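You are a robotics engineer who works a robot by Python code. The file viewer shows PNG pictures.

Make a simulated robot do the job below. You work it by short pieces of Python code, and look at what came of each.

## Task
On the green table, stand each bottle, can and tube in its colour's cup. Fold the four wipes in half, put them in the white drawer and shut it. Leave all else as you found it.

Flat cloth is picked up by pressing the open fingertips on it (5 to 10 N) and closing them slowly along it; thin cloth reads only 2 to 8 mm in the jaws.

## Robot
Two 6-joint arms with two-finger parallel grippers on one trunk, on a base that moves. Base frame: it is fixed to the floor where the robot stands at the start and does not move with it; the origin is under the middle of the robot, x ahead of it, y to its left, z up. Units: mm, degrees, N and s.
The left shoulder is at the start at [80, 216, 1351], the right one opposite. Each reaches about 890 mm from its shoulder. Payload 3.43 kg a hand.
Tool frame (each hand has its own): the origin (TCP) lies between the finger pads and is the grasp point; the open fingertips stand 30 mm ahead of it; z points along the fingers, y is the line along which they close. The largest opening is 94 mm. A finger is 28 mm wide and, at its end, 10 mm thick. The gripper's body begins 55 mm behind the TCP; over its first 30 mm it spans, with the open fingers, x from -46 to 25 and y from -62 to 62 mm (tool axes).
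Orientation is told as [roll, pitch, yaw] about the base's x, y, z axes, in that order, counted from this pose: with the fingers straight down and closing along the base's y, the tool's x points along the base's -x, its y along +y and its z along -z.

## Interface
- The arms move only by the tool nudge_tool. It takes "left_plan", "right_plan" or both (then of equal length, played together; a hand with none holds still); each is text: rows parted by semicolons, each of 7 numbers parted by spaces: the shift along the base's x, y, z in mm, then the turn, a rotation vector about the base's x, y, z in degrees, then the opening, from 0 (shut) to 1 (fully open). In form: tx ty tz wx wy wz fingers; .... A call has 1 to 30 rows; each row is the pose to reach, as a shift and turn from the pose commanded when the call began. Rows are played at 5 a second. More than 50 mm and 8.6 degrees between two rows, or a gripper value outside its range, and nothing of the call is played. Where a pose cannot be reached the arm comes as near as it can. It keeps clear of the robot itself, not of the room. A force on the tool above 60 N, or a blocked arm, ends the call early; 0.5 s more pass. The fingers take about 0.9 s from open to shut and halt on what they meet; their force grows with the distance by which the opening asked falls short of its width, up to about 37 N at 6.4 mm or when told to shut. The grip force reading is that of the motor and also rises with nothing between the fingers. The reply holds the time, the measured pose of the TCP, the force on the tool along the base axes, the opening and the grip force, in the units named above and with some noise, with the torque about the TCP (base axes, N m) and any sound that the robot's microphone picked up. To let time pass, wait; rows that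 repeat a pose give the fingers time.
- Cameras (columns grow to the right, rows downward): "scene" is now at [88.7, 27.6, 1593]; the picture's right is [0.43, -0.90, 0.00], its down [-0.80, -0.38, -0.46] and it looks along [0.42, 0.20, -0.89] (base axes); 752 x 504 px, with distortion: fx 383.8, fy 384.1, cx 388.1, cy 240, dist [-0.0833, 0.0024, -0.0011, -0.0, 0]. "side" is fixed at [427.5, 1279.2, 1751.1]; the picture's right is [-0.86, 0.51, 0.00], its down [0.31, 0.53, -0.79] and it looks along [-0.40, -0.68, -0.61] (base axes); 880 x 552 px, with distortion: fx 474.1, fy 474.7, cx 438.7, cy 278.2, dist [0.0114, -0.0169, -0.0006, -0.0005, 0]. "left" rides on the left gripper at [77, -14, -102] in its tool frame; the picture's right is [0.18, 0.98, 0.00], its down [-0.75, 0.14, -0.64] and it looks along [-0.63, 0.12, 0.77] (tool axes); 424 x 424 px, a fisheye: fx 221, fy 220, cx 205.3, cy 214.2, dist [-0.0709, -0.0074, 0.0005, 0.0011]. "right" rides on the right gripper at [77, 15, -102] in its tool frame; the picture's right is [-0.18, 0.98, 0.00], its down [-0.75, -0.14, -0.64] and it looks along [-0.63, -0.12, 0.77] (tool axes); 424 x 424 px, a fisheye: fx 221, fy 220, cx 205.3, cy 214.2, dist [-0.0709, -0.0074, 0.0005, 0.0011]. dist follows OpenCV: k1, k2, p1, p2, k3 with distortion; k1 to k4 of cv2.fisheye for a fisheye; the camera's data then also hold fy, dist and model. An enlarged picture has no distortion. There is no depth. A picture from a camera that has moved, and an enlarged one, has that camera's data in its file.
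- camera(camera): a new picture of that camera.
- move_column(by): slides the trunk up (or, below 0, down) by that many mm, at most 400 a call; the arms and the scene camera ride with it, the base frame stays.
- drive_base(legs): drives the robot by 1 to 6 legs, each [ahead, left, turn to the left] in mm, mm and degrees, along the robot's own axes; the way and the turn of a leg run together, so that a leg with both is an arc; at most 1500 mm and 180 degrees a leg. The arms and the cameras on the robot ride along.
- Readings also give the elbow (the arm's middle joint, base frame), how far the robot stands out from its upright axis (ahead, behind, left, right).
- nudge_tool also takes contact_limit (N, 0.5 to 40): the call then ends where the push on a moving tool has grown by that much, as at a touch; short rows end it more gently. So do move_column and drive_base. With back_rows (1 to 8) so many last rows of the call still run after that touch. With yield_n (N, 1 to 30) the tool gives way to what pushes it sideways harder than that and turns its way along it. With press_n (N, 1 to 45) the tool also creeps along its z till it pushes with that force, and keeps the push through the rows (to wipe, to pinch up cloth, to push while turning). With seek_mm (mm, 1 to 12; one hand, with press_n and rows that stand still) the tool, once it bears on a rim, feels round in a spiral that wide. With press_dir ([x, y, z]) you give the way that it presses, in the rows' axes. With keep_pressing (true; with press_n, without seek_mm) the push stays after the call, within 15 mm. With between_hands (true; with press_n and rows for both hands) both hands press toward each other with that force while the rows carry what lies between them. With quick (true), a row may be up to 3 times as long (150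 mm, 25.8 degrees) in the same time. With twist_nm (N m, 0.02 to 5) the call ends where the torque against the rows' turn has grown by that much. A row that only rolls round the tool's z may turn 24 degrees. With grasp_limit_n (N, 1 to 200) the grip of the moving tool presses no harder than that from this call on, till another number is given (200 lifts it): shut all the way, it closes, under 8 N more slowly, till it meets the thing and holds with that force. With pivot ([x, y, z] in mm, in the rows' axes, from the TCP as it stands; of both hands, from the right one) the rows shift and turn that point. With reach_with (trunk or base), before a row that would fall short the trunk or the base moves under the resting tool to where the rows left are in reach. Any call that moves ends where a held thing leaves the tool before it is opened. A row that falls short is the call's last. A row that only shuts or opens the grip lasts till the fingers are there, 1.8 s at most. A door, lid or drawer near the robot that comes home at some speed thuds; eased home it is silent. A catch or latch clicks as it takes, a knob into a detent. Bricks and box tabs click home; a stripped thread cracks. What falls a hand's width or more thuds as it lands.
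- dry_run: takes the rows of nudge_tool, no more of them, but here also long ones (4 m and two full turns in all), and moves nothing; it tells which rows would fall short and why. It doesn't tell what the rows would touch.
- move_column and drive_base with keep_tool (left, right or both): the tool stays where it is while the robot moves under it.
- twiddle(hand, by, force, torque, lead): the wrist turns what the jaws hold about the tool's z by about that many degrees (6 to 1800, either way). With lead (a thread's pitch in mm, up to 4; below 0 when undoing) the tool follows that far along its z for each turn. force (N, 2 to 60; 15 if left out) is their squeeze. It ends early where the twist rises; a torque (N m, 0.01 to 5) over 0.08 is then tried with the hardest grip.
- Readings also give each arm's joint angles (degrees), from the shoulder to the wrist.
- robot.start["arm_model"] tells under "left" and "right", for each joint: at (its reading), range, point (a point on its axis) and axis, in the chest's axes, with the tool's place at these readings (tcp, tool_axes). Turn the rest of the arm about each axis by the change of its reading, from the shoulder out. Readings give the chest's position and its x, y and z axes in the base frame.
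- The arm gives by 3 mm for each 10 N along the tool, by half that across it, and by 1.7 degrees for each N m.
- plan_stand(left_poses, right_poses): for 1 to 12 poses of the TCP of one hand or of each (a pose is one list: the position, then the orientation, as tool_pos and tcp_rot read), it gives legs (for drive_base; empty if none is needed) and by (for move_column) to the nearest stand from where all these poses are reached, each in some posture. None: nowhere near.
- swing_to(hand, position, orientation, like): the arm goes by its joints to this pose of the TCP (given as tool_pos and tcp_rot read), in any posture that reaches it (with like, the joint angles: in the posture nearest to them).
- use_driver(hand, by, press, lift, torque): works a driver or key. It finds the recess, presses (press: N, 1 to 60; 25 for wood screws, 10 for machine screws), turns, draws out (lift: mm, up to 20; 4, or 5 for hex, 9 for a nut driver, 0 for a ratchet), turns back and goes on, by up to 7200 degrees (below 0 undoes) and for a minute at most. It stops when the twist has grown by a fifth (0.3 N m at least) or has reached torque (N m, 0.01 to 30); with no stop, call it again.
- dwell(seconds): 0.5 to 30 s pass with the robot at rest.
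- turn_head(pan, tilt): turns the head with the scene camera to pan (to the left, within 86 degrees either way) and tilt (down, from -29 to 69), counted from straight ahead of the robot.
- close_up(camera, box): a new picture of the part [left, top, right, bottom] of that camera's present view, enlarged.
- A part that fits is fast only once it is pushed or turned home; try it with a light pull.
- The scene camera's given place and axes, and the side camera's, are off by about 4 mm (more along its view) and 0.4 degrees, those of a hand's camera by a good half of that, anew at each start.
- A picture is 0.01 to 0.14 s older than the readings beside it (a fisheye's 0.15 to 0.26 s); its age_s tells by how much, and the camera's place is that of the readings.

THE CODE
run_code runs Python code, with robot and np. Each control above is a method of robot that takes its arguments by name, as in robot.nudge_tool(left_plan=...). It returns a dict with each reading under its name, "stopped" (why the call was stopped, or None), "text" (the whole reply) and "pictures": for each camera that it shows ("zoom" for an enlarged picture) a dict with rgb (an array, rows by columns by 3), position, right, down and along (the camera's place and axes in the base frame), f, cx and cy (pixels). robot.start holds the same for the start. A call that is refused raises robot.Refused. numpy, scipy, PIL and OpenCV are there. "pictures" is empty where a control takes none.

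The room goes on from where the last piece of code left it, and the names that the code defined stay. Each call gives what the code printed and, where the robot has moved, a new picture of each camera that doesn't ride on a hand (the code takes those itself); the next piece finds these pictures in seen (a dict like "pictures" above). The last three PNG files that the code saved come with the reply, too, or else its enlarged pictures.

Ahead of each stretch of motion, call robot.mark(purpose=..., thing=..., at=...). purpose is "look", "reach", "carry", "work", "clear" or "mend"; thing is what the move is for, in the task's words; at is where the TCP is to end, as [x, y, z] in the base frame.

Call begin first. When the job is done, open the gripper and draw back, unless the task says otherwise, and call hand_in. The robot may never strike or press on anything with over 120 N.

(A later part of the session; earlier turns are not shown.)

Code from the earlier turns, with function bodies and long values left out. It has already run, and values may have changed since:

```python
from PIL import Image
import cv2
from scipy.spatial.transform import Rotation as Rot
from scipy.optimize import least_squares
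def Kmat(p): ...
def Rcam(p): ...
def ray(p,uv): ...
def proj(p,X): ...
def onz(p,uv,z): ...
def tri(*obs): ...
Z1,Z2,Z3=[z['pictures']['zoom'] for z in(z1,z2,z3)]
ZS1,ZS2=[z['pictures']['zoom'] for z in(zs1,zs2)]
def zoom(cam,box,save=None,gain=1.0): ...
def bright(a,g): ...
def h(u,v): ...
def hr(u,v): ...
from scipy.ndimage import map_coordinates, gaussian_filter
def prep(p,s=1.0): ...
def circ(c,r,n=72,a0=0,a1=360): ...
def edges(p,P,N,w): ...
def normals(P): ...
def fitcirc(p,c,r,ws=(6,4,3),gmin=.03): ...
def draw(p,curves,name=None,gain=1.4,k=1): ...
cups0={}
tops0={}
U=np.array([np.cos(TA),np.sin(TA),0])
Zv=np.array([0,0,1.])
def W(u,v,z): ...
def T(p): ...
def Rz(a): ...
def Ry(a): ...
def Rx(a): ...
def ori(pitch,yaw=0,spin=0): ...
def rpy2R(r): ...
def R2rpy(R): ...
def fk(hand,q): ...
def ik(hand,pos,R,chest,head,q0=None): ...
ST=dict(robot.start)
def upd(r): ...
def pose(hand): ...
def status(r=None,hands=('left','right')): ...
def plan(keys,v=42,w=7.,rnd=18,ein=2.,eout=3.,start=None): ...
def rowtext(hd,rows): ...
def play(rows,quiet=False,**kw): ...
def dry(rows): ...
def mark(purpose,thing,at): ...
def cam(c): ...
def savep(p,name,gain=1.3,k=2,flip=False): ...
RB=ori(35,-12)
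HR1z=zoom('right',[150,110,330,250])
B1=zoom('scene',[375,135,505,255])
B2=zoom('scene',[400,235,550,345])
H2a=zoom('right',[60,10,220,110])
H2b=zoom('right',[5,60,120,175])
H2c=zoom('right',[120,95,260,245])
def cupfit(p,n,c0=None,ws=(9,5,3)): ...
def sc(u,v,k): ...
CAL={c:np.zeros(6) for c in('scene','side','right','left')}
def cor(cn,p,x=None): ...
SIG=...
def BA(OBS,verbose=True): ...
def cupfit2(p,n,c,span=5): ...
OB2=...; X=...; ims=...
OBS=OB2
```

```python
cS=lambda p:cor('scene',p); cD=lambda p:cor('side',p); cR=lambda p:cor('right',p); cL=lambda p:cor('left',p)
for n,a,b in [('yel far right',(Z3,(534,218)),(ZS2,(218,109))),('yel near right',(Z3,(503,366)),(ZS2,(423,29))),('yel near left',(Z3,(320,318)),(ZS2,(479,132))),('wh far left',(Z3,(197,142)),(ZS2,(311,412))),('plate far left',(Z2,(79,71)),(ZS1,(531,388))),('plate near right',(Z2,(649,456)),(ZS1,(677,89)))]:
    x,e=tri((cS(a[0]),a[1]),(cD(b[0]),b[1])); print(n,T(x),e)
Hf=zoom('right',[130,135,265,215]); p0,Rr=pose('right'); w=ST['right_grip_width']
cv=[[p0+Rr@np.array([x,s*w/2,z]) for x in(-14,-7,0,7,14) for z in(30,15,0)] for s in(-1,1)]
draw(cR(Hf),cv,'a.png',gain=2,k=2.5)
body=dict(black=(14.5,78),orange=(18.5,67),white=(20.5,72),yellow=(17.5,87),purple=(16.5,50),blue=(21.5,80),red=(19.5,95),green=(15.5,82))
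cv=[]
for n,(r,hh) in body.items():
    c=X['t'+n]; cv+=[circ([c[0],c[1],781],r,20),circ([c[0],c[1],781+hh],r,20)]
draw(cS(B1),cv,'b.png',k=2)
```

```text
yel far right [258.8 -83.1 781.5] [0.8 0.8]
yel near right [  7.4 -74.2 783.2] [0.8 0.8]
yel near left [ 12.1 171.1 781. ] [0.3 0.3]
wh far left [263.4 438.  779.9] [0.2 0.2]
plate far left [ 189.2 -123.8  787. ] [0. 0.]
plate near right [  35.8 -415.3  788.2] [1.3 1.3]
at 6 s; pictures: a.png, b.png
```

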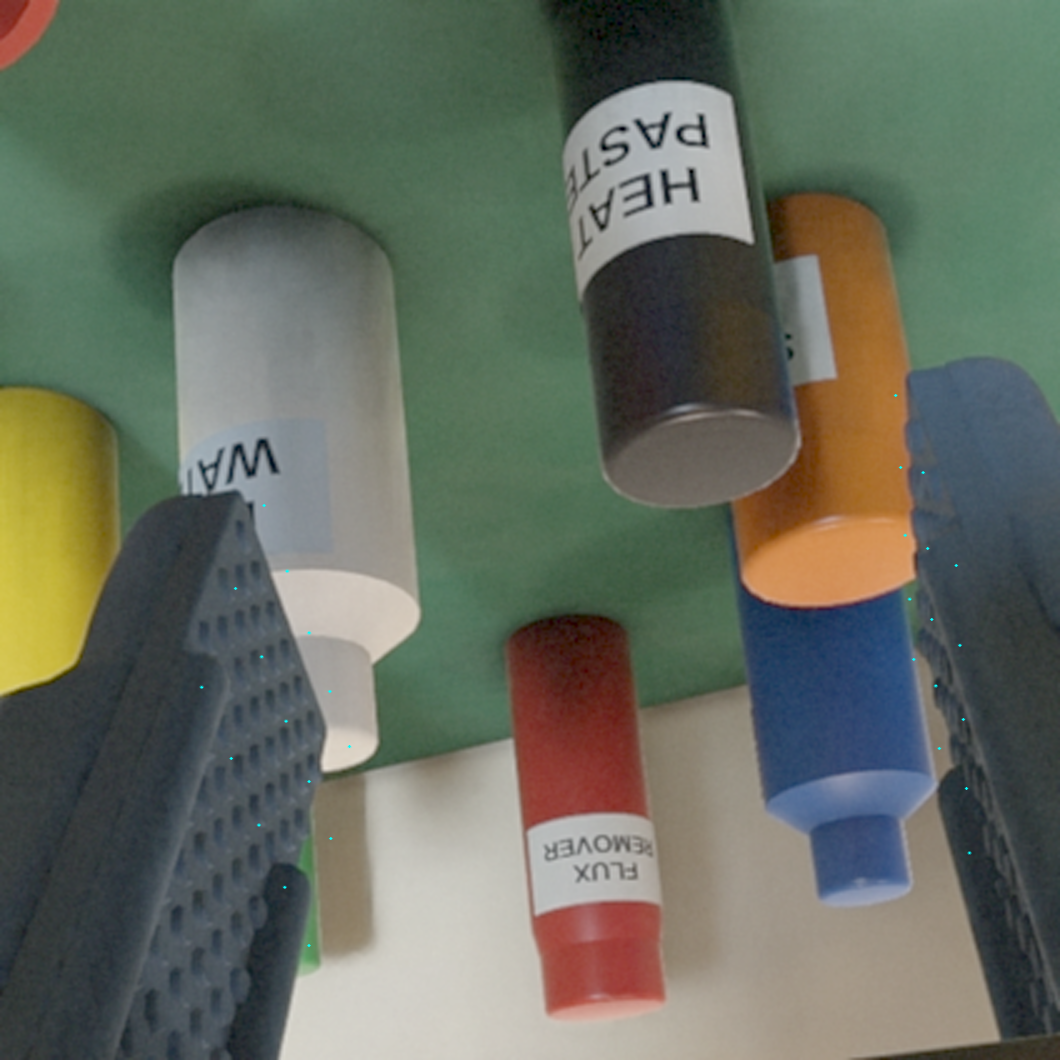

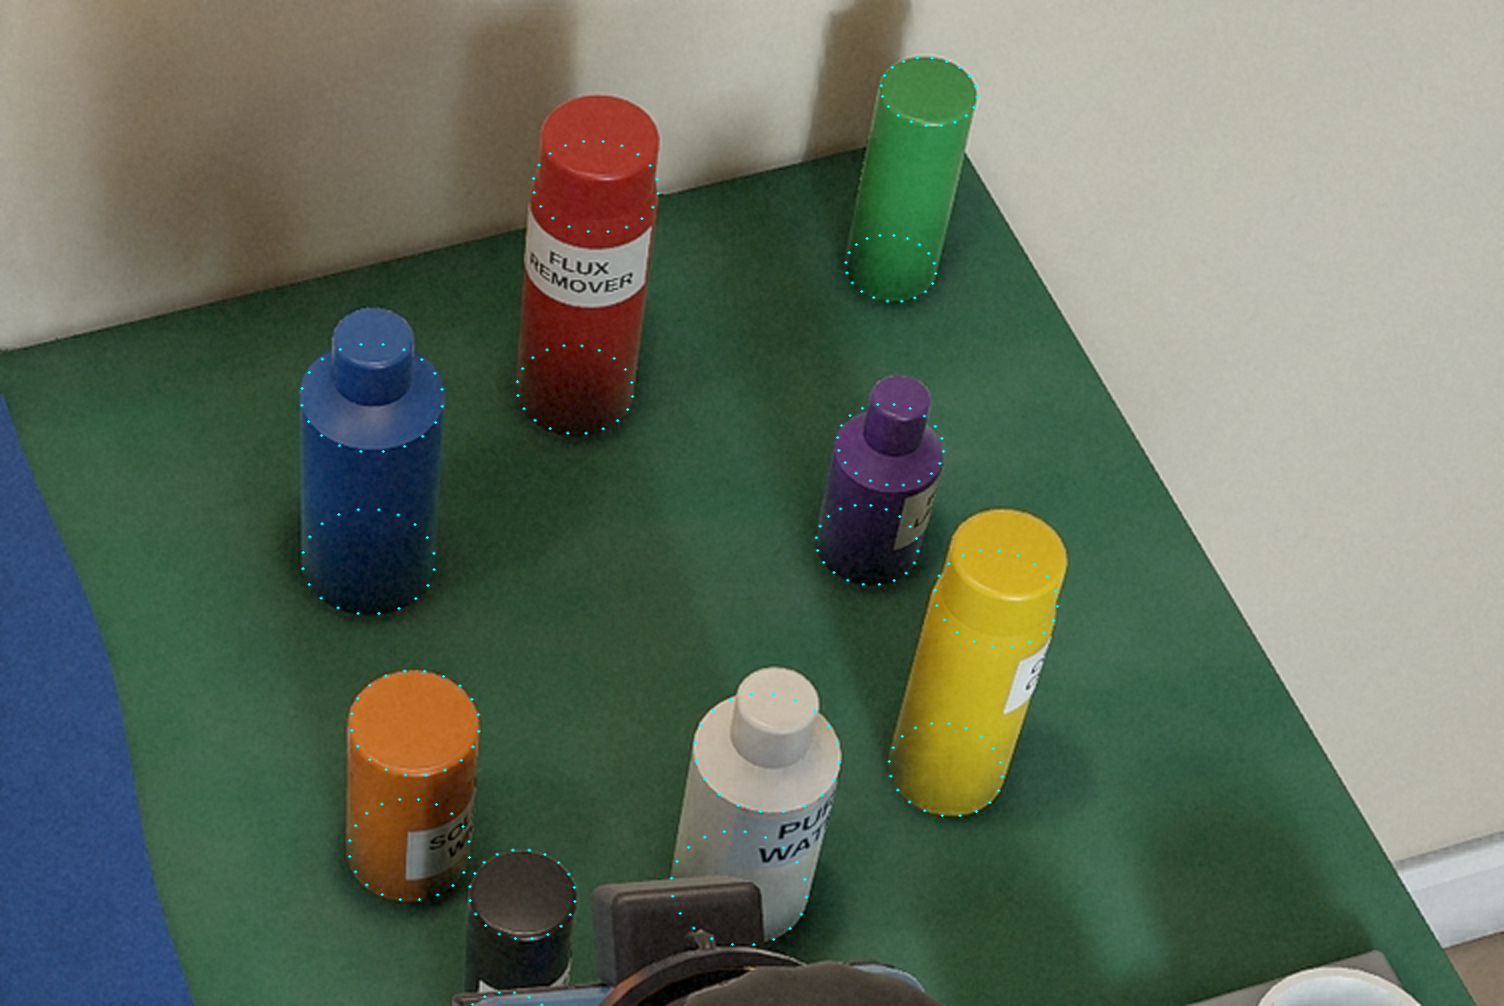

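```python
ZT=781.; ZP=787.; ZR=814.6
DIA=dict(black=29,orange=37,white=41,yellow=35,purple=33,blue=43,red=39,green=31)
HB=dict(black=40,orange=35,white=40,yellow=52,purple=33,blue=47,red=60,green=42)
HT={n:X['t'+n][2]-ZT for n in DIA}
NAME=dict(black='black tube',orange='orange tube',white='white bottle',yellow='yellow can',purple='purple bottle',blue='blue bottle',red='red can',green='green tube')
POS={n:np.r_[X['t'+n][:2],ZT] for n in DIA}; CUP={n:np.r_[X['c'+n][:2],ZP] for n in DIA}
def tcp_for(n,base): return base+Zv*(HB[n]+24.4)-10*RB[:,2]
def boxpts(x,y,z,s=5):
    g=np.stack(np.meshgrid(*[np.linspace(a,b,max(2,int((b-a)/s)+1)) for a,b in(x,y,z)]),-1).reshape(-1,3); return g
BODY=np.r_[boxpts((-46,25),(-62,62),(-85,-55),8),boxpts((-50,40),(-62,62),(-140,-85),10),boxpts((58,108),(-10,40),(-135,-85),8)]
def handpts(p,R,w):
    f=[boxpts((-15,15),sorted((s*w/2,s*(w/2+t))),z) for s in(-1,1) for t,z in((10,(15,30)),(17,(-55,15)))]
    return p+np.concatenate(f+[BODY])@R.T
def clear(rows,held=None,skip=(),g0=None):
    worst=(1e9,)
    for i,(p,R,g) in enumerate(rows):
        P=handpts(p,R,(DIA[held] if held else g*94))
        obs=[(n,POS[n],DIA[n]/2,POS[n][2]+HT[n]) for n in DIA if n!=held and n not in skip]+[('cup'+n,CUP[n],DIA[n]/2+6.5,ZR) for n in DIA]
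        for nm,c,r,top in obs:
            Q=P
            if held and nm!='cup'+held:
                b=p+10*RB[:,2]-Zv*(HB[held]+24.4); Q=np.r_[P,circ(b,DIA[held]/2,24)]
            a=np.hypot(Q[:,0]-c[0],Q[:,1]-c[1])-r; b=Q[:,2]-top
            d=np.where((a>0)&(b>0),np.hypot(a,b),np.maximum(a,b)).min()
            if d<worst[0]: worst=(round(d,1),nm,i)
    return worst
def gopen(n,m=26): return (DIA[n]+m)/94
def reach_rows(n,via=()):
    g=tcp_for(n,POS[n]); back=(HT[n]-HB[n]+12)/np.cos(np.radians(35))
    return plan({'right':list(via)+[(g-back*RB[:,2],RB,gopen(n)),(g,RB,gopen(n))]},eout=3.5)
def carry_rows(n,zb,via=()):
    p=tcp_for(n,POS[n]); q=tcp_for(n,CUP[n]+Zv*(ZR-ZP+7)); up=zb-ZT
    d=q-p; d[2]=0; d/=np.linalg.norm(d)
    return plan({'right':[(p+Zv*up,)]+list(via)+[(np.r_[q[:2],max(p[2]+up,q[2]+12)],),(q,)]},rnd=20,start={'right':(pose('right')[0] if np.linalg.norm(pose('right')[0]-p)<5 else p,RB,(DIA[n]-6)/94)})
def grasp(n):
    p,R=pose('right'); g=(DIA[n]-6)/94
    return play({'right':[(p,R,g)]*2})
n='black'
rr=reach_rows(n); cr=carry_rows(n,842)
print(len(rr['right']),clear(rr['right']),len(cr['right']),clear(cr['right'],n))
assert clear(rr['right'])[0]>3 and clear(cr['right'],n)[0]>5
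mark('reach',NAME[n],rr['right'][-1][0]); play(rr); print(pose('right')[0]-rr['right'][-1][0])
Hg=zoom('right',[130,90,265,225]); draw(cR(Hg),[circ(POS[n]+Zv*z,DIA[n]/2,24) for z in(0,HT[n])],'a.png',k=2)
```

```text
6 (np.float64(13.0), 'black', 4) 11 (np.float64(25.5), 'orange', 0)
t 7.9 stopped: None chest [-275.1   54.9 1351.1]
  right uvz [ 240.1 -160.1  853.4] rot [-0.2, -35.1, -2.9] F [0.0, 1.4, -1.3] w 55.0 gf 0.1 q [-4.8, -5.2, 0.0, 108.1, -10.4, -69.3, 17.7]
[-0.2  0.  -0.2]
at 8 s; pictures: scene, side, a.png
```

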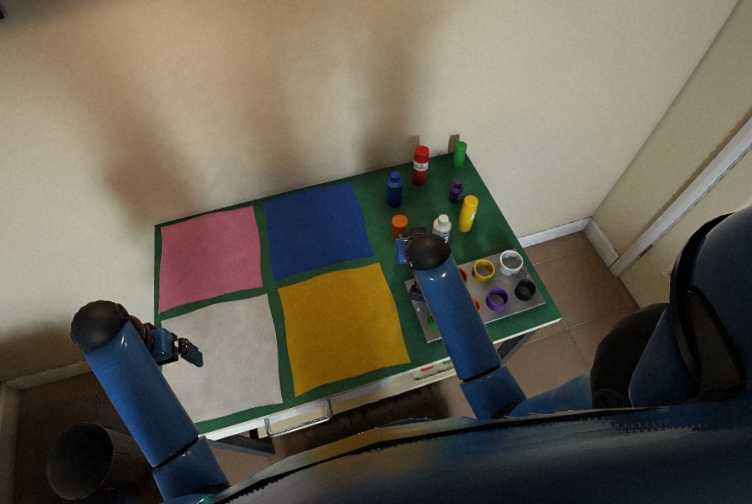

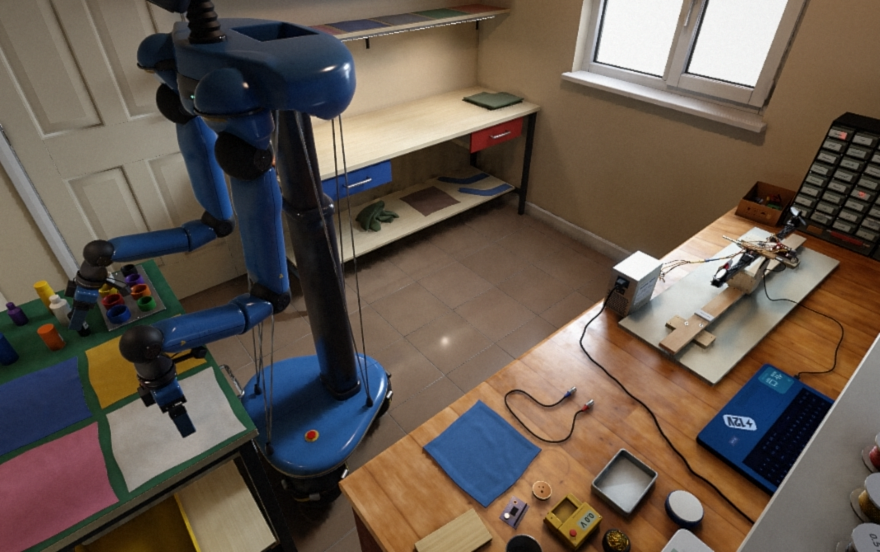

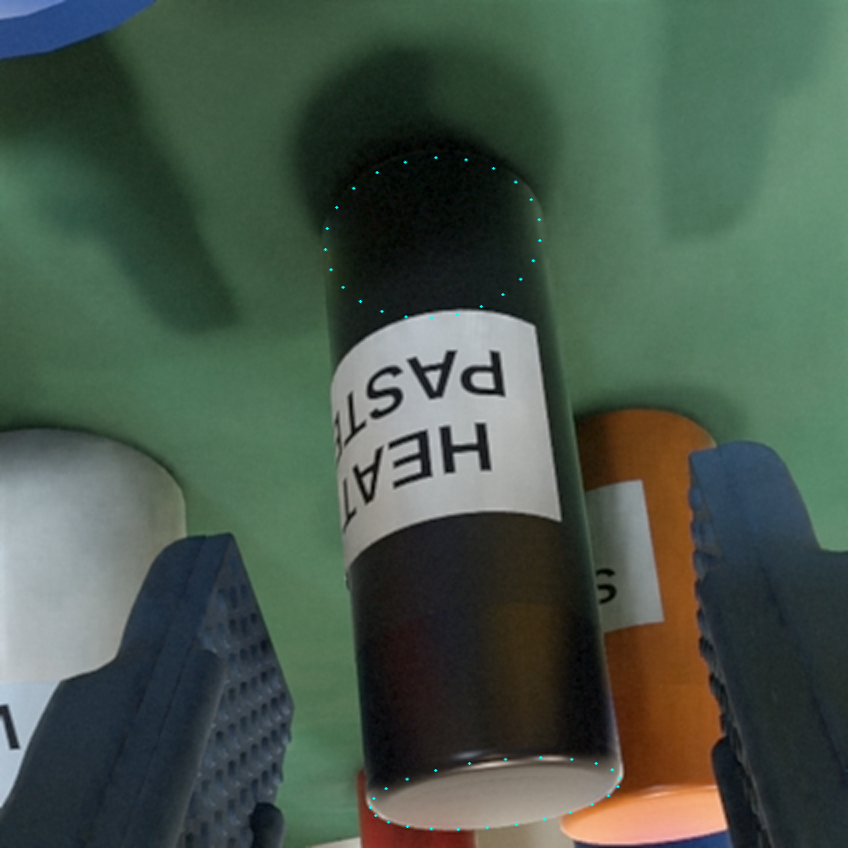

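```python
r=grasp(n)
assert abs(r['right_grip_width']-DIA[n])<5
cr=carry_rows(n,842); dry(cr)
mark('carry',NAME[n],tcp_for(n,CUP[n])); play(cr); print(pose('right')[0]-cr['right'][-1][0])
def held_view(n,name='a.png'):
    H=zoom('right',[130,80,265,215]); p,R=pose('right'); b=p+10*RB[:,2]-Zv*(HB[n]+24.4)
    draw(cR(H),[circ(b,DIA[n]/2,24),circ(b+Zv*HT[n],DIA[n]/2,24),circ(np.r_[CUP[n][:2],ZR],DIA[n]/2+6.5,36)],name,k=2,gain=1.7); return H
Hh=held_view(n)
```

```text
t 9.1 stopped: None chest [-275.3   54.9 1351.1]
  right uvz [ 240.1 -160.3  853.2] rot [-0.2, -35.1, -2.4] F [0.5, 1.6, -0.9] w 32.2 gf 33.6 q [-4.6, -5.3, 0.0, 108.1, -10.0, -69.1, 17.0]
right hand would fall short: row 8, 9, 10, 11 (row 8: the arm would meet the robot's body; short by 34.0 mm and 0.0 degrees; the last pose is in reach with the trunk moved by -100.0 mm; with reach_with the robot looks for a place from which the rows are in reach)
t 11.2 stopped: None chest [-274.9   55.  1351.1]
  right uvz [ 118.  -314.6  914.9] rot [0.0, -34.9, -2.9] F [0.5, 0.2, -1.3] w 32.2 gf 33.5 q [32.9, -16.9, 0.0, 129.8, 11.9, -80.0, -19.4]
  ! right hand out of reach, approached as far as the arm can: row 8 (row 8: the arm would meet the robot's body; short by 34.0 mm and 0.0 degrees)
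[37.5 68.6 20.7]
at 11 s; pictures: scene, side, a.png
```

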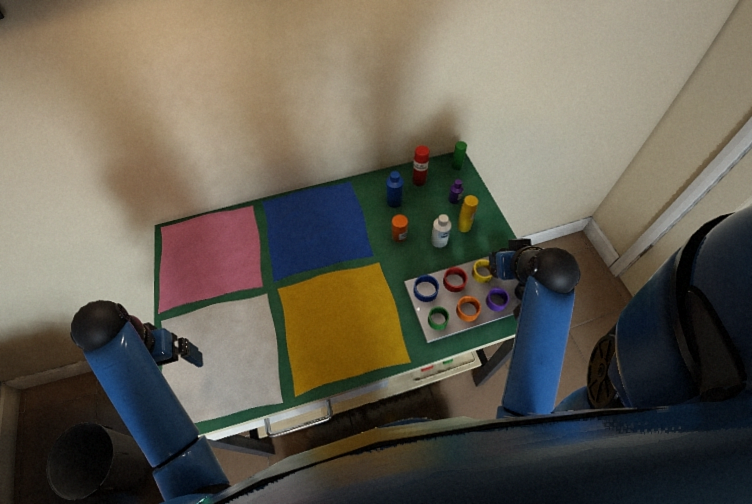

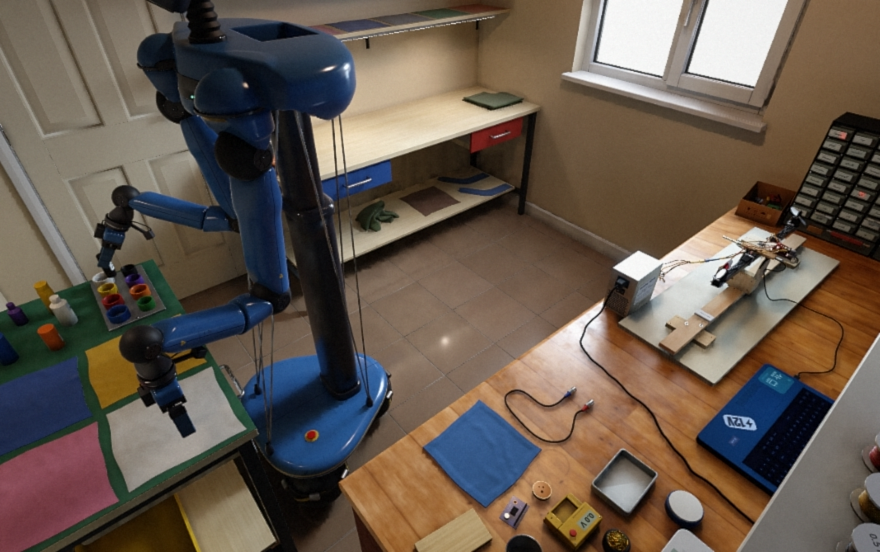

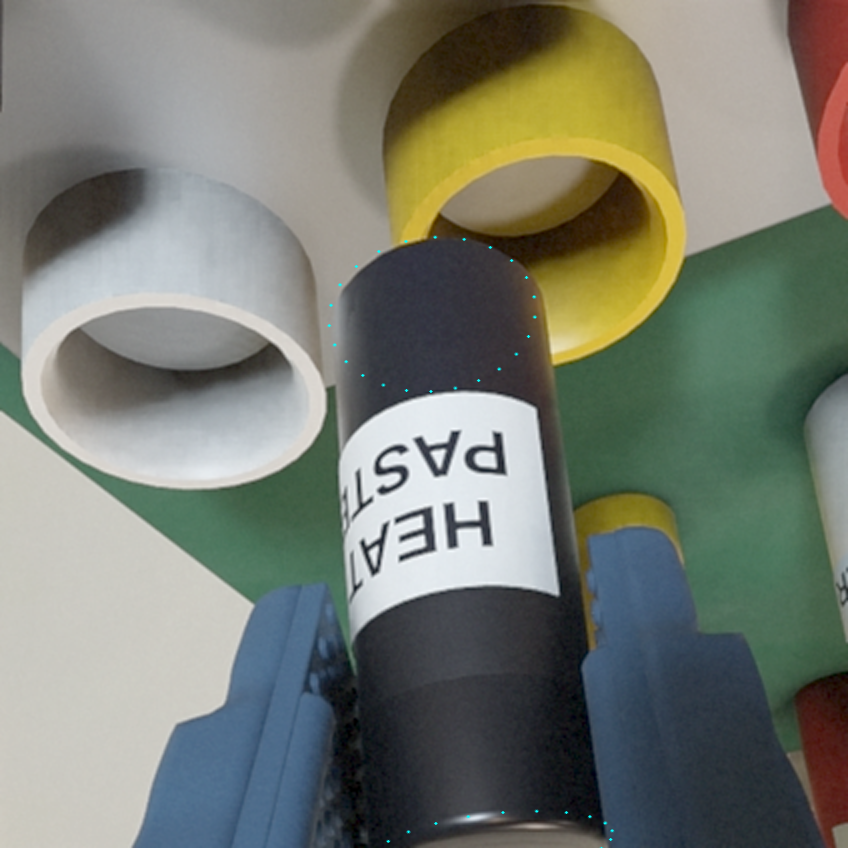

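```python
def tcp2(n,base,R): return base+Zv*(HB[n]+24.4)-10*R[:,2]
def ok(rows):
    t=robot.dry_run(**{hd+'_plan':rowtext(hd,rows[hd]) for hd in rows})['text']; return 'every row is in reach' in t,t
for dz in(0,40,70,100):
    for nn in('black','white','purple','green'):
        s=''
        for yaw in(-60,-45,-30,-12,10,30):
            R=ori(35,yaw); a=tcp2(nn,CUP[nn]+Zv*(50+dz),R); b=tcp2(nn,CUP[nn]+Zv*dz,R)
            g,t=ok({'right':[(a,R,.3),(b,R,.3)]}); s+=' %d:%s'%(yaw,'ok' if g else ('body' if 'body' in t else 'lim'))
        print(dz,nn,s)
```

```text
0 black  -60:body -45:body -30:body -12:body 10:body 30:body
0 white  -60:ok -45:ok -30:ok -12:ok 10:ok 30:ok
0 purple  -60:body -45:body -30:body -12:body 10:body 30:body
0 green  -60:body -45:body -30:body -12:body 10:body 30:body
40 black  -60:body -45:body -30:body -12:body 10:body 30:body
40 white  -60:ok -45:ok -30:ok -12:ok 10:ok 30:ok
40 purple  -60:body -45:body -30:body -12:body 10:body 30:body
40 green  -60:body -45:body -30:body -12:body 10:body 30:body
70 black  -60:body -45:body -30:body -12:body 10:body 30:body
70 white  -60:ok -45:ok -30:ok -12:ok 10:ok 30:ok
70 purple  -60:body -45:body -30:body -12:body 10:body 30:body
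70 green  -60:body -45:body -30:body -12:body 10:body 30:body
100 black  -60:ok -45:body -30:body -12:body 10:body 30:body
100 white  -60:ok -45:ok -30:ok -12:ok 10:ok 30:lim
100 purple  -60:body -45:body -30:body -12:body 10:body 30:body
100 green  -60:lim -45:body -30:body -12:body 10:body 30:body
at 11 s; pictures: scene, side
```

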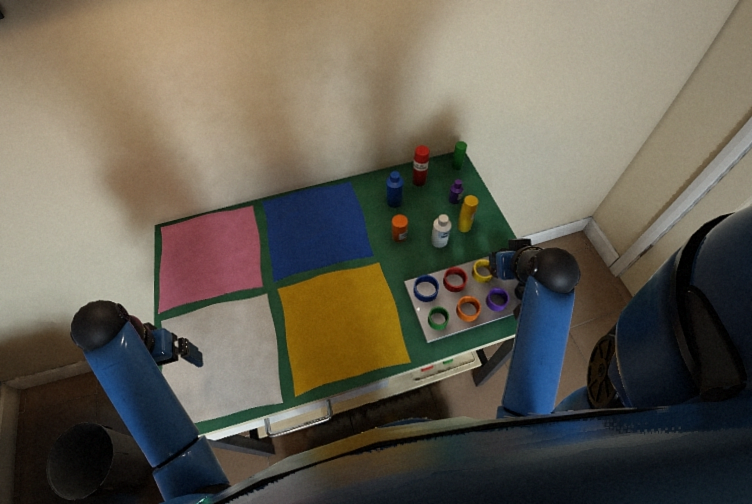

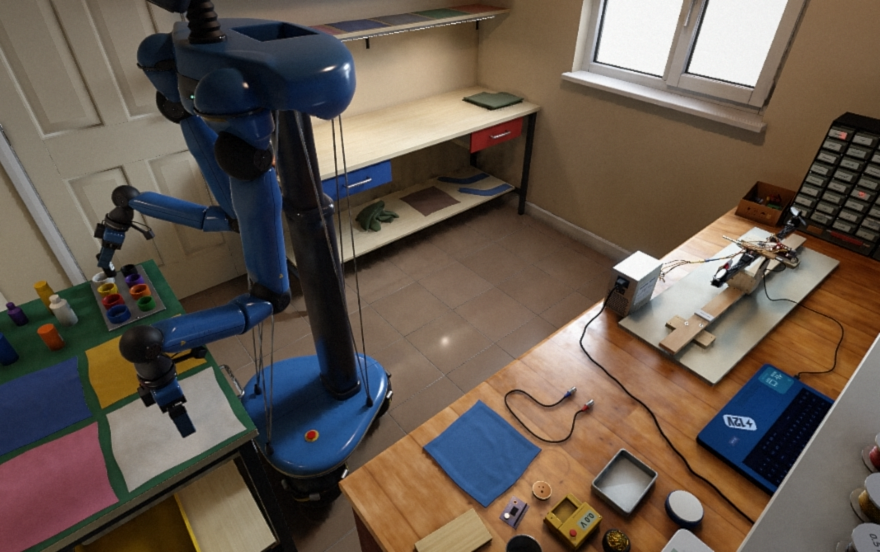

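```python
def chest(): 
    a=np.array(ST['chest axes']); return np.array(ST['chest position']),np.degrees(np.arctan2(a[0][1],a[0][0]))
ch,hd_=chest()
def limit_u(v,z,R,hand='right'):
    lo,hi=-100.,260.
    for i in range(6):
        m=(lo+hi)/2; g,t=ok({hand:[(W(m,v,z),R,.3)]})
        if g: hi=m
        else: lo=m; why=t
    q,e=ik(hand,W(hi,v,z),R,ch,hd_); pts=fk(hand,q)[2]
    print('v',v,'z',z,'u>=',round(hi),'q',q[[0,1,3,5]],'elbow',pts[3],'wrist',pts[5],'body' if 'body' in why else 'lim')
for z in(860,960):
    for v in(-60,-160,-235,-305,-378): limit_u(v,z,RB)
```

```text
v -60 z 860 u>= 136 q [-30.1 -16.5 119.4 -76.5] elbow [  21.4 -249.6 -357.8] wrist [ 296.3  -90.1 -323.2] body
v -160 z 860 u>= 136 q [ -6.7 -21.8 123.3 -68.3] elbow [ -20.  -227.4 -350. ] wrist [ 296.4 -190.2 -323.2] body
v -235 z 860 u>= 136 q [ 12.9 -21.1 122.8 -66.7] elbow [ -14.  -194.2 -351.2] wrist [ 296.5 -265.2 -323.2] body
v -305 z 860 u>= 136 q [ 28.9 -17.  119.7 -69.3] elbow [  18.2 -181.7 -357.3] wrist [ 296.6 -335.2 -323.2] body
v -378 z 860 u>= 125 q [ 43.1 -11.4 115.1 -73.6] elbow [  53.9 -191.3 -362.4] wrist [ 285.5 -408.2 -323.2] body
v -60 z 960 u>= 114 q [-32.9 -15.  136.9 -95. ] elbow [  31.  -247.3 -359.5] wrist [ 273.8  -90.2 -223.2] body
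v -160 z 960 u>= 114 q [ -7.5 -21.3 141.5 -86.8] elbow [ -16.7 -228.4 -350.9] wrist [ 273.9 -190.2 -223.2] body
v -235 z 960 u>= 108 q [ 14.7 -21.5 141.6 -85.2] elbow [ -15.2 -190.7 -350.7] wrist [ 268.4 -265.2 -223.2] body
v -305 z 960 u>= 108 q [ 32.4 -16.4 137.9 -88.4] elbow [  23.6 -180.  -358. ] wrist [ 268.5 -335.2 -223.2] body
v -378 z 960 u>= 97 q [ 47.3  -9.9 132.5 -92.8] elbow [  62.6 -196.8 -363.3] wrist [ 257.4 -408.2 -223.2] body
at 11 s; pictures: scene, side
```

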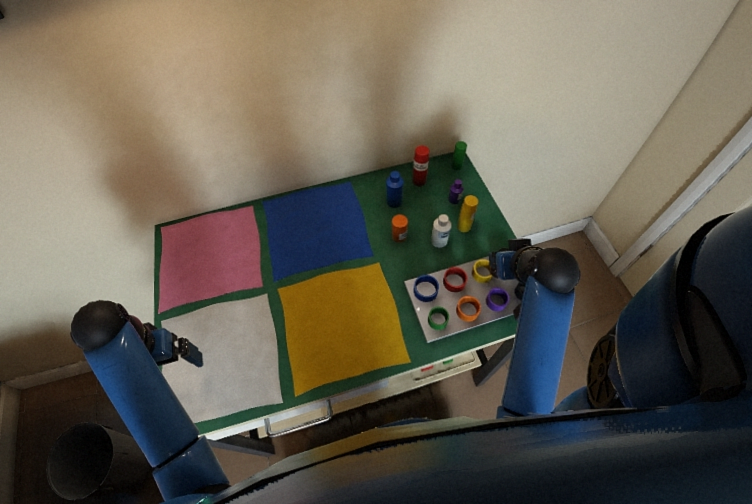

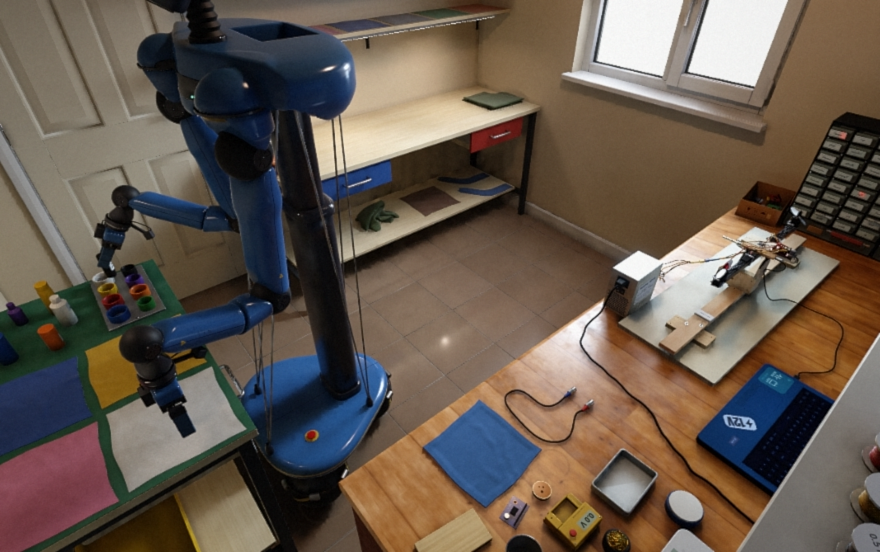

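```python
for nn in('black','purple','orange','green'):
    s=''
    for yaw in(-95,-85,-75,-68,68,80,90):
        R=ori(35,yaw); a=tcp2(nn,CUP[nn]+Zv*50,R); b=tcp2(nn,CUP[nn],R)
        g,t=ok({'right':[(a,R,.3),(b,R,.3)]}); s+=' %d:%s'%(yaw,'ok' if g else ('body' if 'body' in t else 'lim'))
    R=ori(35,-80); print(nn,s,ik('right',tcp2(nn,CUP[nn]+Zv*50,R),R,ch,hd_))
for nn in('blue','red','green','purple'):
    for yaw in(-12,-25):
        R=ori(35,yaw); a=tcp2(nn,POS[nn],R); print(nn,yaw,ok({'right':[(a+Zv*60,R,.3),(a,R,.3)]})[1],ik('right',a,R,ch,hd_))
for nn in('blue','red','yellow','white'):
    print(nn,ok({'right':[(tcp2(nn,CUP[nn]+Zv*90,RB),RB,.3),(tcp2(nn,CUP[nn],RB),RB,.3)]})[1])
```

```text
black  -95:body -85:body -75:body -68:body 68:body 80:body 90:body (array([ 20.8, -12.2,   0. , 124.8, -29.5, -92.5,  52.4]), np.float64(2.5908648717186464e-11))
purple  -95:body -85:body -75:body -68:body 68:body 80:body 90:body (array([  5.3, -15.2,   0. , 126.1, -34. , -98.6,  65.7]), np.float64(1.9606452451306326e-13))
orange  -95:body -85:body -75:body -68:body 68:body 80:body 90:body (array([ -11. ,  -14.6,    0. ,  125.9,  -37.1, -107.9,   78.1]), np.float64(3.936523127039462e-11))
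green  -95:body -85:body -75:body -68:body 68:body 80:body 90:body (array([ -25. ,  -11.7,    0. ,  123.7,  -38.1, -115. ,   88.8]), np.float64(10.364948298432283))
blue -12 every row is in reach (array([ -1.1,  24. ,   0. ,  71.4,  -8.5, -61.4,  14.8]), np.float64(2.1862501028606606e-13))
blue -25 every row is in reach (array([ -4.1,  25.9,   0. ,  68.4, -18. , -64. ,  32.5]), np.float64(4.054962140728883e-11))
red -12 every row is in reach (array([  8.2,  34.8,   0. ,  55.9,  -2.6, -55.8,   4.5]), np.float64(2.2584986223222228e-13))
red -25 every row is in reach (array([  5.4,  36.1,   0. ,  53.6, -13.2, -57. ,  23.5]), np.float64(3.0440339487593174e-13))
green -12 right hand would fall short: row 2 (row 2: the arm is stretched; short by 4.0 mm and 0.0 degrees; the last pose is in reach with the trunk moved by -150.0 mm; with reach_with the robot looks for a place from which the rows are in reach) (array([ 19.6,  55.6,   0. ,  12.5,   8. , -33.5, -13. ]), np.float64(2.066695058822399))
green -25 every row is in reach (array([ 17. ,  55.6,   0. ,  12.5,  -8.2, -33.5,  13.4]), np.float64(2.1273402328202984))
purple -12 every row is in reach (array([ 17.8,  20.5,   0. ,  74.3,   3.9, -60. ,  -6.8]), np.float64(1.1158588261503859e-12))
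purple -25 every row is in reach (array([ 14.5,  20.7,   0. ,  74. ,  -6.9, -60.3,  12. ]), np.float64(3.685140229329494e-13))
blue every row is in reach
red every row is in reach
yellow every row is in reach
white every row is in reach
at 11 s; pictures: scene, side
```

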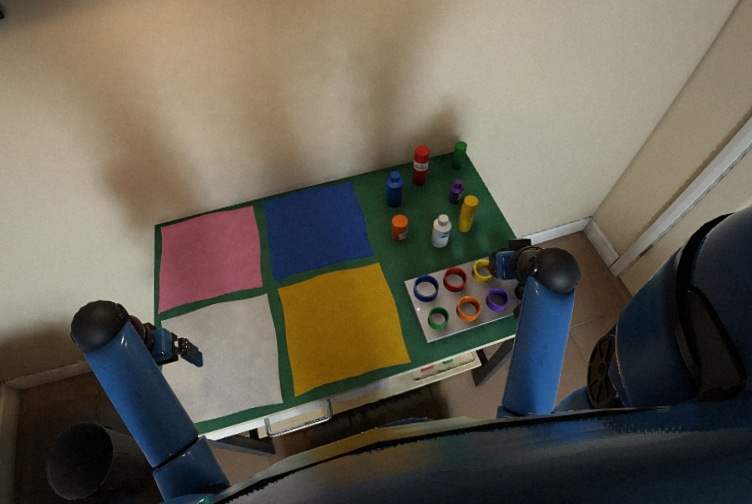

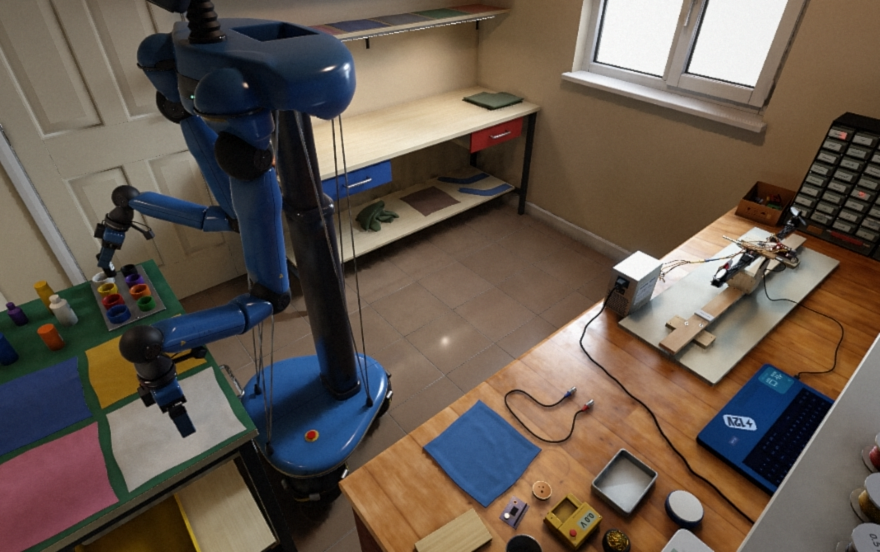

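```python
def limit_x(y,z,R,hand='right',zs=950):
    ch,hd_=chest(); Rc=Rz(hd_); lo,hi=150.,560.; why=''
    for i in range(7):
        m=(lo+hi)/2; p=np.r_[(ch+Rc@[m,y,0])[:2],z]; p1=np.r_[(ch+Rc@[480,y,0])[:2],zs]; p2=np.r_[(ch+Rc@[480,y,0])[:2],z]
        g,t=ok({hand:[(p1,R,.3),(p2,R,.3),(p,R,.3)]})
        if g: hi=m
        else: lo=m; why=t
    return '%d%s'%(hi,'b' if 'body' in why else 'l')
for nm,R in[('vert',ori(0)),('vert90',ori(0,0,90)),('p15',ori(15)),('p35',ori(35)),('p60',ori(60))]:
    print(nm,[(z,limit_x(-216,z,R),limit_x(-60,z,R),limit_x(-430,z,R)) for z in(700,760,810,860,960)])
```

```text
vert [(700, '560l', '560l', '560l'), (760, '560l', '560l', '560l'), (810, '560l', '560l', '560l'), (860, '560l', '560l', '560l'), (960, '560l', '560l', '560l')]
vert90 [(700, '560l', '560l', '560l'), (760, '560l', '560l', '560l'), (810, '560l', '560l', '560l'), (860, '560l', '560l', '560l'), (960, '560l', '560l', '560l')]
p15 [(700, '153l', '220b', '281b'), (760, '153l', '220b', '297b'), (810, '153l', '220b', '300b'), (860, '153l', '220b', '290b'), (960, '316l', '358l', '387l')]
p35 [(700, '153l', '278b', '326b'), (760, '153l', '278b', '355b'), (810, '178b', '278b', '364b'), (860, '178b', '278b', '361b'), (960, '345l', '278b', '313b')]
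p60 [(700, '255l', '338b', '191l'), (760, '239l', '338b', '383b'), (810, '153l', '338b', '412b'), (860, '204l', '338b', '422b'), (960, '239l', '338b', '412b')]
at 11 s; pictures: scene, side
```

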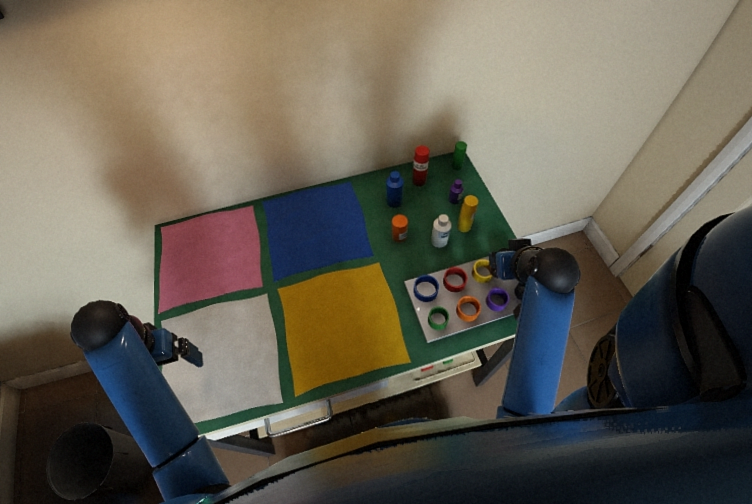

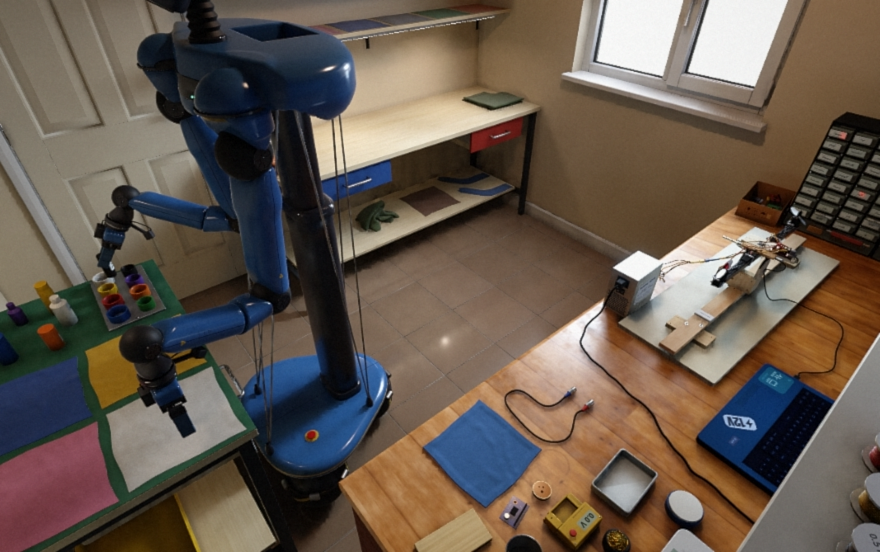

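```python
pn,Rn=pose('right')
for nn in('black','purple','orange','green'):
    for yaw in(-12,-30,-45,-60,-75,15,30):
        R=ori(35,yaw); a=tcp2(nn,CUP[nn]+Zv*50,R); b=tcp2(nn,CUP[nn],R); m=a+U*120
        g,t=ok({'right':[(pn+U*60,Rn,.3),(m,R,.3),(a,R,.3),(b,R,.3)]})
        q,e=ik('right',a,R,ch,hd_); q2,e2=ik('right',b,R,ch,hd_)
        print(nn,yaw,'ok' if g else t[29:110],q[[0,1,3,5]],fk('right',q)[2][3],fk('right',q2)[2][3])
print(fk('right',ST['right_joint angles'])[2][3])
```

```text
black -12 row 3, 4 (row 3: the arm would meet the robot's body; short by 24.0 mm and 0.0 de [ 51.7 -16.2 128.1 -84.2] [  39.5 -164.4 -358.3] [  33.4 -156.7 -356.4]
black -30 row 3, 4 (row 3: the arm would meet the robot's body; short by 30.0 mm and 0.0 de [ 43.3 -19.1 130.4 -77.1] [  19.  -158.3 -354.4] [  12.4 -152.1 -352.2]
black -45 row 3, 4 (row 3: the arm would meet the robot's body; short by 16.0 mm and 0.0 de [ 35.1 -19.3 130.5 -76.7] [  10.6 -167.  -354.2] [   3.2 -161.8 -351.9]
black -60 ok [ 27.6 -17.3 129.  -81.6] [  15.8 -182.1 -356.9] [   7.3 -177.7 -354.9]
black -75 ok [ 22.1 -13.6 126.1 -89.6] [  34.1 -197.  -360.8] [  24.7 -193.2 -359.3]
black 15 ok [ 58.5  -8.3 121.3 -99.9] [  71.8 -202.4 -363.8] [  66.3 -193.4 -363.2]
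black 30 ok [  59.4   -3.3  116.3 -108.4] [  88.2 -229.7 -363.8] [  82.9 -220.7 -364.1]
purple -12 row 3, 4 (row 3: the arm would meet the robot's body; short by 51.0 mm and 0.0 de [ 38.3 -25.3 133.3 -76.3] [ -15.6 -140.1 -343.2] [ -20.3 -136.4 -341. ]
purple -30 row 3, 4 (row 3: the arm would meet the robot's body; short by 28.0 mm and 0.0 de [ 26.8 -26.8 134.1 -72.4] [ -36.3 -157.  -340.1] [ -41.2 -154.5 -338. ]
purple -45 ok [ 17.3 -25.2 133.2 -76.7] [ -35.5 -179.6 -343.5] [ -41.3 -177.8 -341.3]
purple -60 ok [ 10.2 -21.6 130.9 -85.4] [ -17.9 -198.  -350.4] [ -25.  -196.7 -348.3]
purple -75 ok [  6.1 -16.9 127.4 -95.4] [  10.3 -208.3 -357.4] [   2.  -207.4 -355.6]
purple 15 row 3, 4 (row 3: the arm would meet the robot's body; short by 34.0 mm and 0.0 de [ 49.3 -18.2 128.4 -92.9] [  29.2 -156.7 -355.8] [  23.9 -150.6 -353.9]
purple 30 row 4 (row 4: the arm would meet the robot's body; short by 45.0 mm and 0.0 degre [  51.5  -13.   124.3 -102.6] [  51.5 -180.  -361.3] [  45.9 -172.9 -360. ]
orange -12 row 3, 4 (row 3: the arm would meet the robot's body; short by 6.0 mm and 0.0 deg [ 17.6 -31.6 137.1 -70.7] [ -71.1 -167.9 -328. ] [ -74.8 -166.7 -326.1]
orange -30 ok [  4.  -30.3 136.5 -74.5] [ -70.7 -205.1 -331.4] [ -75.1 -204.8 -329.4]
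orange -45 ok [ -4.4 -26.7 134.4 -83.9] [ -49.4 -225.6 -340.3] [ -55.3 -226.  -338. ]
orange -60 ok [ -9.2 -21.7 131.3 -94.7] [ -18.7 -231.6 -350.2] [ -26.2 -232.8 -348. ]
orange -75 ok [ -10.9  -16.3  127.4 -104.8] [  14.6 -228.3 -358. ] [   5.9 -229.9 -356.3]
orange 15 row 3, 4 (row 3: the arm would meet the robot's body; short by 47.0 mm and 0.0 de [ 34.7 -26.6 134.4 -84.1] [ -26.3 -142.1 -340.5] [ -31.1 -138.8 -338.2]
orange 30 row 3, 4 (row 3: the arm would meet the robot's body; short by 36.0 mm and 0.0 de [ 39.4 -21.6 131.2 -94.9] [   3.2 -152.7 -350.4] [  -2.6 -147.9 -348.2]
green -12 ok [ -9.1 -32.4 138.8 -73.6] [ -81.3 -241.6 -325.6] [ -85.8 -242.3 -323.3]
green -30 ok [-20.2 -28.2 136.6 -84.8] [ -50.2 -263.4 -336.8] [ -56.3 -265.7 -334.1]
green -45 ok [-25.1 -23.1 133.5 -95.8] [ -18.1 -261.5 -347.8] [ -25.6 -265.  -345.1]
green -60 ok [ -26.8  -17.6  129.6 -106.1] [  13.5 -249.1 -356.5] [   4.8 -253.5 -354.3]
green -75 ok [ -26.3  -12.2  125.3 -115. ] [  43.4 -233.7 -361.9] [  33.9 -238.4 -360.5]
green 15 ok [ 12.4 -31.8 138.5 -75.4] [ -76.  -181.3 -327.4] [ -80.8 -180.2 -324.9]
green 30 row 3, 4 (row 3: the arm would meet the robot's body; short by 10.0 mm and 0.0 de [ 21.1 -28.  136.5 -85.4] [ -48.2 -166.3 -337.4] [ -54.3 -163.9 -334.6]
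[  21.1 -177.6 -357.4]
at 11 s; pictures: scene, side
```

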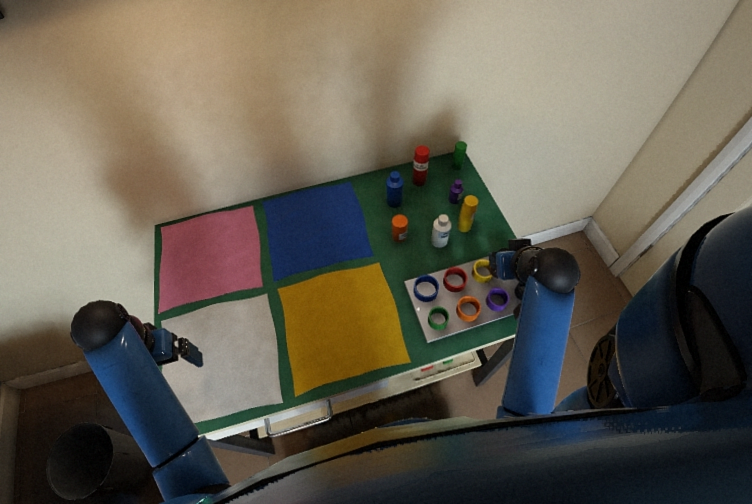

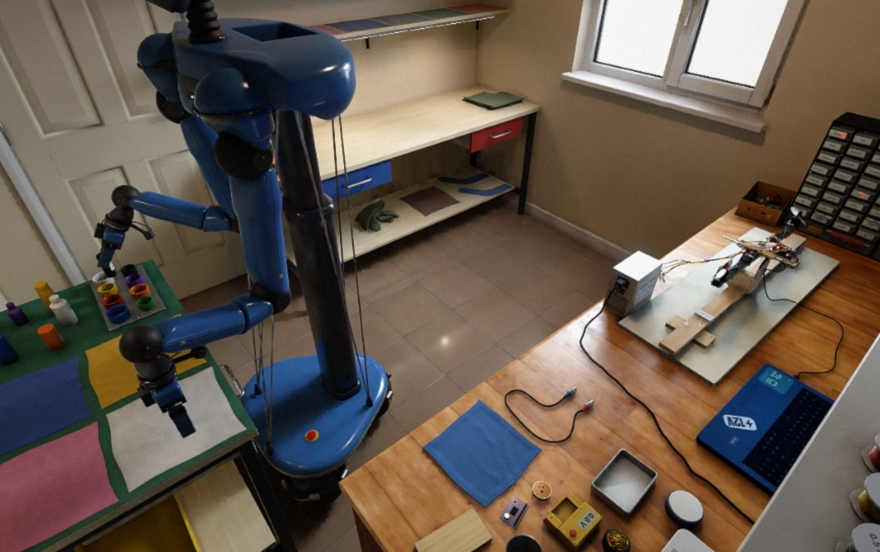

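```python
def base_of(n,p,R): return p+10*R[:,2]-Zv*(HB[n]+24.4)
def clear(rows,held=None,skip=()):
    worst=(1e9,)
    for i,(p,R,g) in enumerate(rows):
        P=handpts(p,R,(DIA[held] if held else g*94))
        obs=[(n,POS[n],DIA[n]/2,POS[n][2]+HT[n]) for n in DIA if n!=held and n not in skip]+[('cup'+n,CUP[n],DIA[n]/2+6.5,ZR) for n in DIA]
        for nm,c,r,top in obs:
            Q=P
            if held and nm!='cup'+held: Q=np.r_[P,circ(base_of(held,p,R),DIA[held]/2,24)]
            a=np.hypot(Q[:,0]-c[0],Q[:,1]-c[1])-r; b=Q[:,2]-top
            d=np.where((a>0)&(b>0),np.hypot(a,b),np.maximum(a,b)).min()
            if d<worst[0]: worst=(round(float(d),1),nm,i)
    return worst
def held_view(n,name='a.png'):
    H=zoom('right',[130,60,265,195]); p,R=pose('right'); b=base_of(n,p,R)
    draw(cR(H),[circ(b,DIA[n]/2,24),circ(np.r_[CUP[n][:2],ZR],DIA[n]/2+6.5,36)],name,k=2,gain=1.7); return H
def go(rows,**kw):
    g,t=ok(rows); assert g,t
    return play(rows,**kw)
Rk=ori(35,22); q=tcp2(n,CUP[n]+Zv*(ZR-ZP+7),Rk)
cr=plan({'right':[(q+Zv*18,Rk),(q,Rk)]},rnd=15,w=7.5)
print(len(cr['right']),clear(cr['right'],n))
mark('carry',NAME[n],tcp2(n,CUP[n],Rk)); go(cr); print(pose('right')[0]-q)
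Hh=held_view(n)
```

```text
8 (27.6, 'cupyellow', 0)
Traceback (most recent call last):
  File "code22", line 24, in <module>
    mark('carry',NAME[n],tcp2(n,CUP[n],Rk)); go(cr); print(pose('right')[0]-q)
                                             ~~^^^^
  File "code22", line 19, in go
    g,t=ok(rows); assert g,t
                         ^
AssertionError: right hand would fall short: row 1, 2, 3, 4, 5, 6, 7, 8 (row 1: the arm would meet the robot's body; short by 4.0 mm and 2.0 degrees; another posture of the arm reaches the last pose; with reach_with the robot looks for a place from which the rows are in reach)
at 11 s; pictures: scene, side
```

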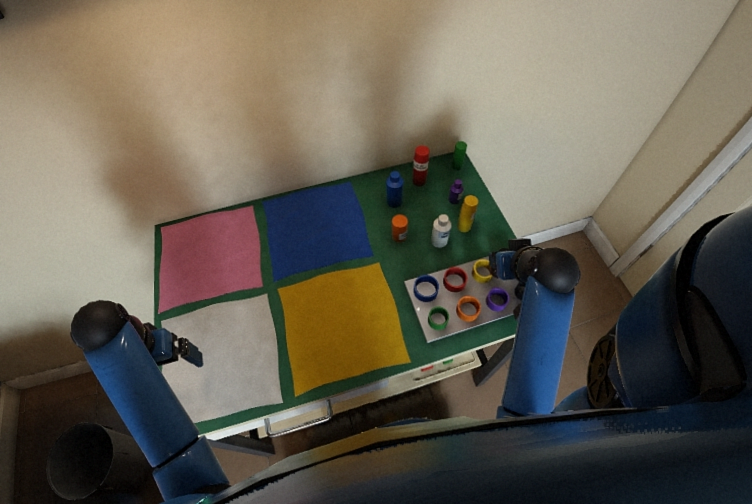

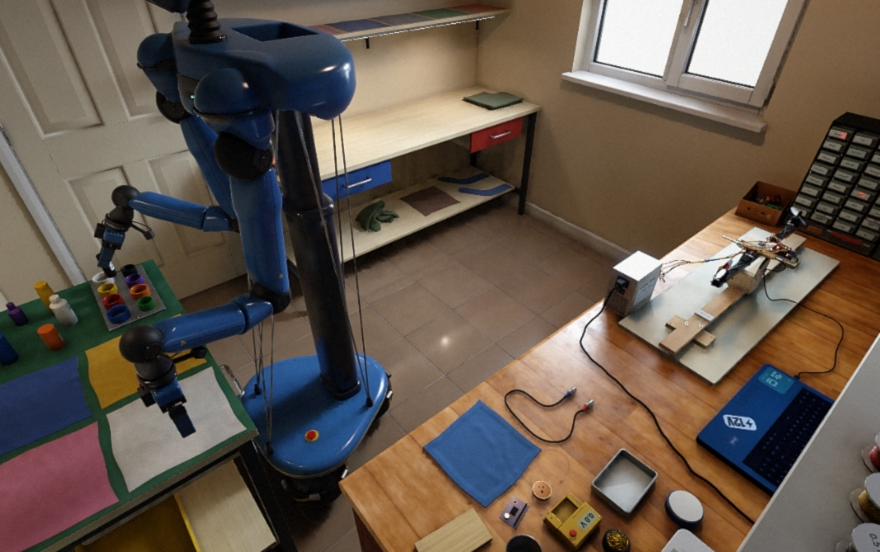

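```python
cr=plan({'right':[(W(122,-372,913),ori(35,8)),(q+Zv*14,Rk),(q,Rk)]},rnd=15,w=7.5)
print(len(cr['right']),clear(cr['right'],n),[round(fk('right',ik('right',p,R,ch,hd_)[0])[2][3][1]) for p,R,g in cr['right']])
mark('carry',NAME[n],tcp2(n,CUP[n],Rk)); go(cr); print(pose('right')[0]-q)
Hh=held_view(n)
```

```text
8 (24.4, 'cupwhite', 4) [-178, -184, -196, -210, -213, -214, -213, -211]
t 13.2 stopped: None chest [-275.4   55.  1351.1]
  right uvz [  69.5 -380.   894.4] rot [0.1, -35.1, 30.9] F [-0.2, 0.3, -0.8] w 32.2 gf 33.9 q [59.2, -6.6, 0.0, 116.9, 35.4, -101.5, -71.0]
[-0.6 -0.5  0.2]
at 13 s; pictures: scene, side, a.png
```

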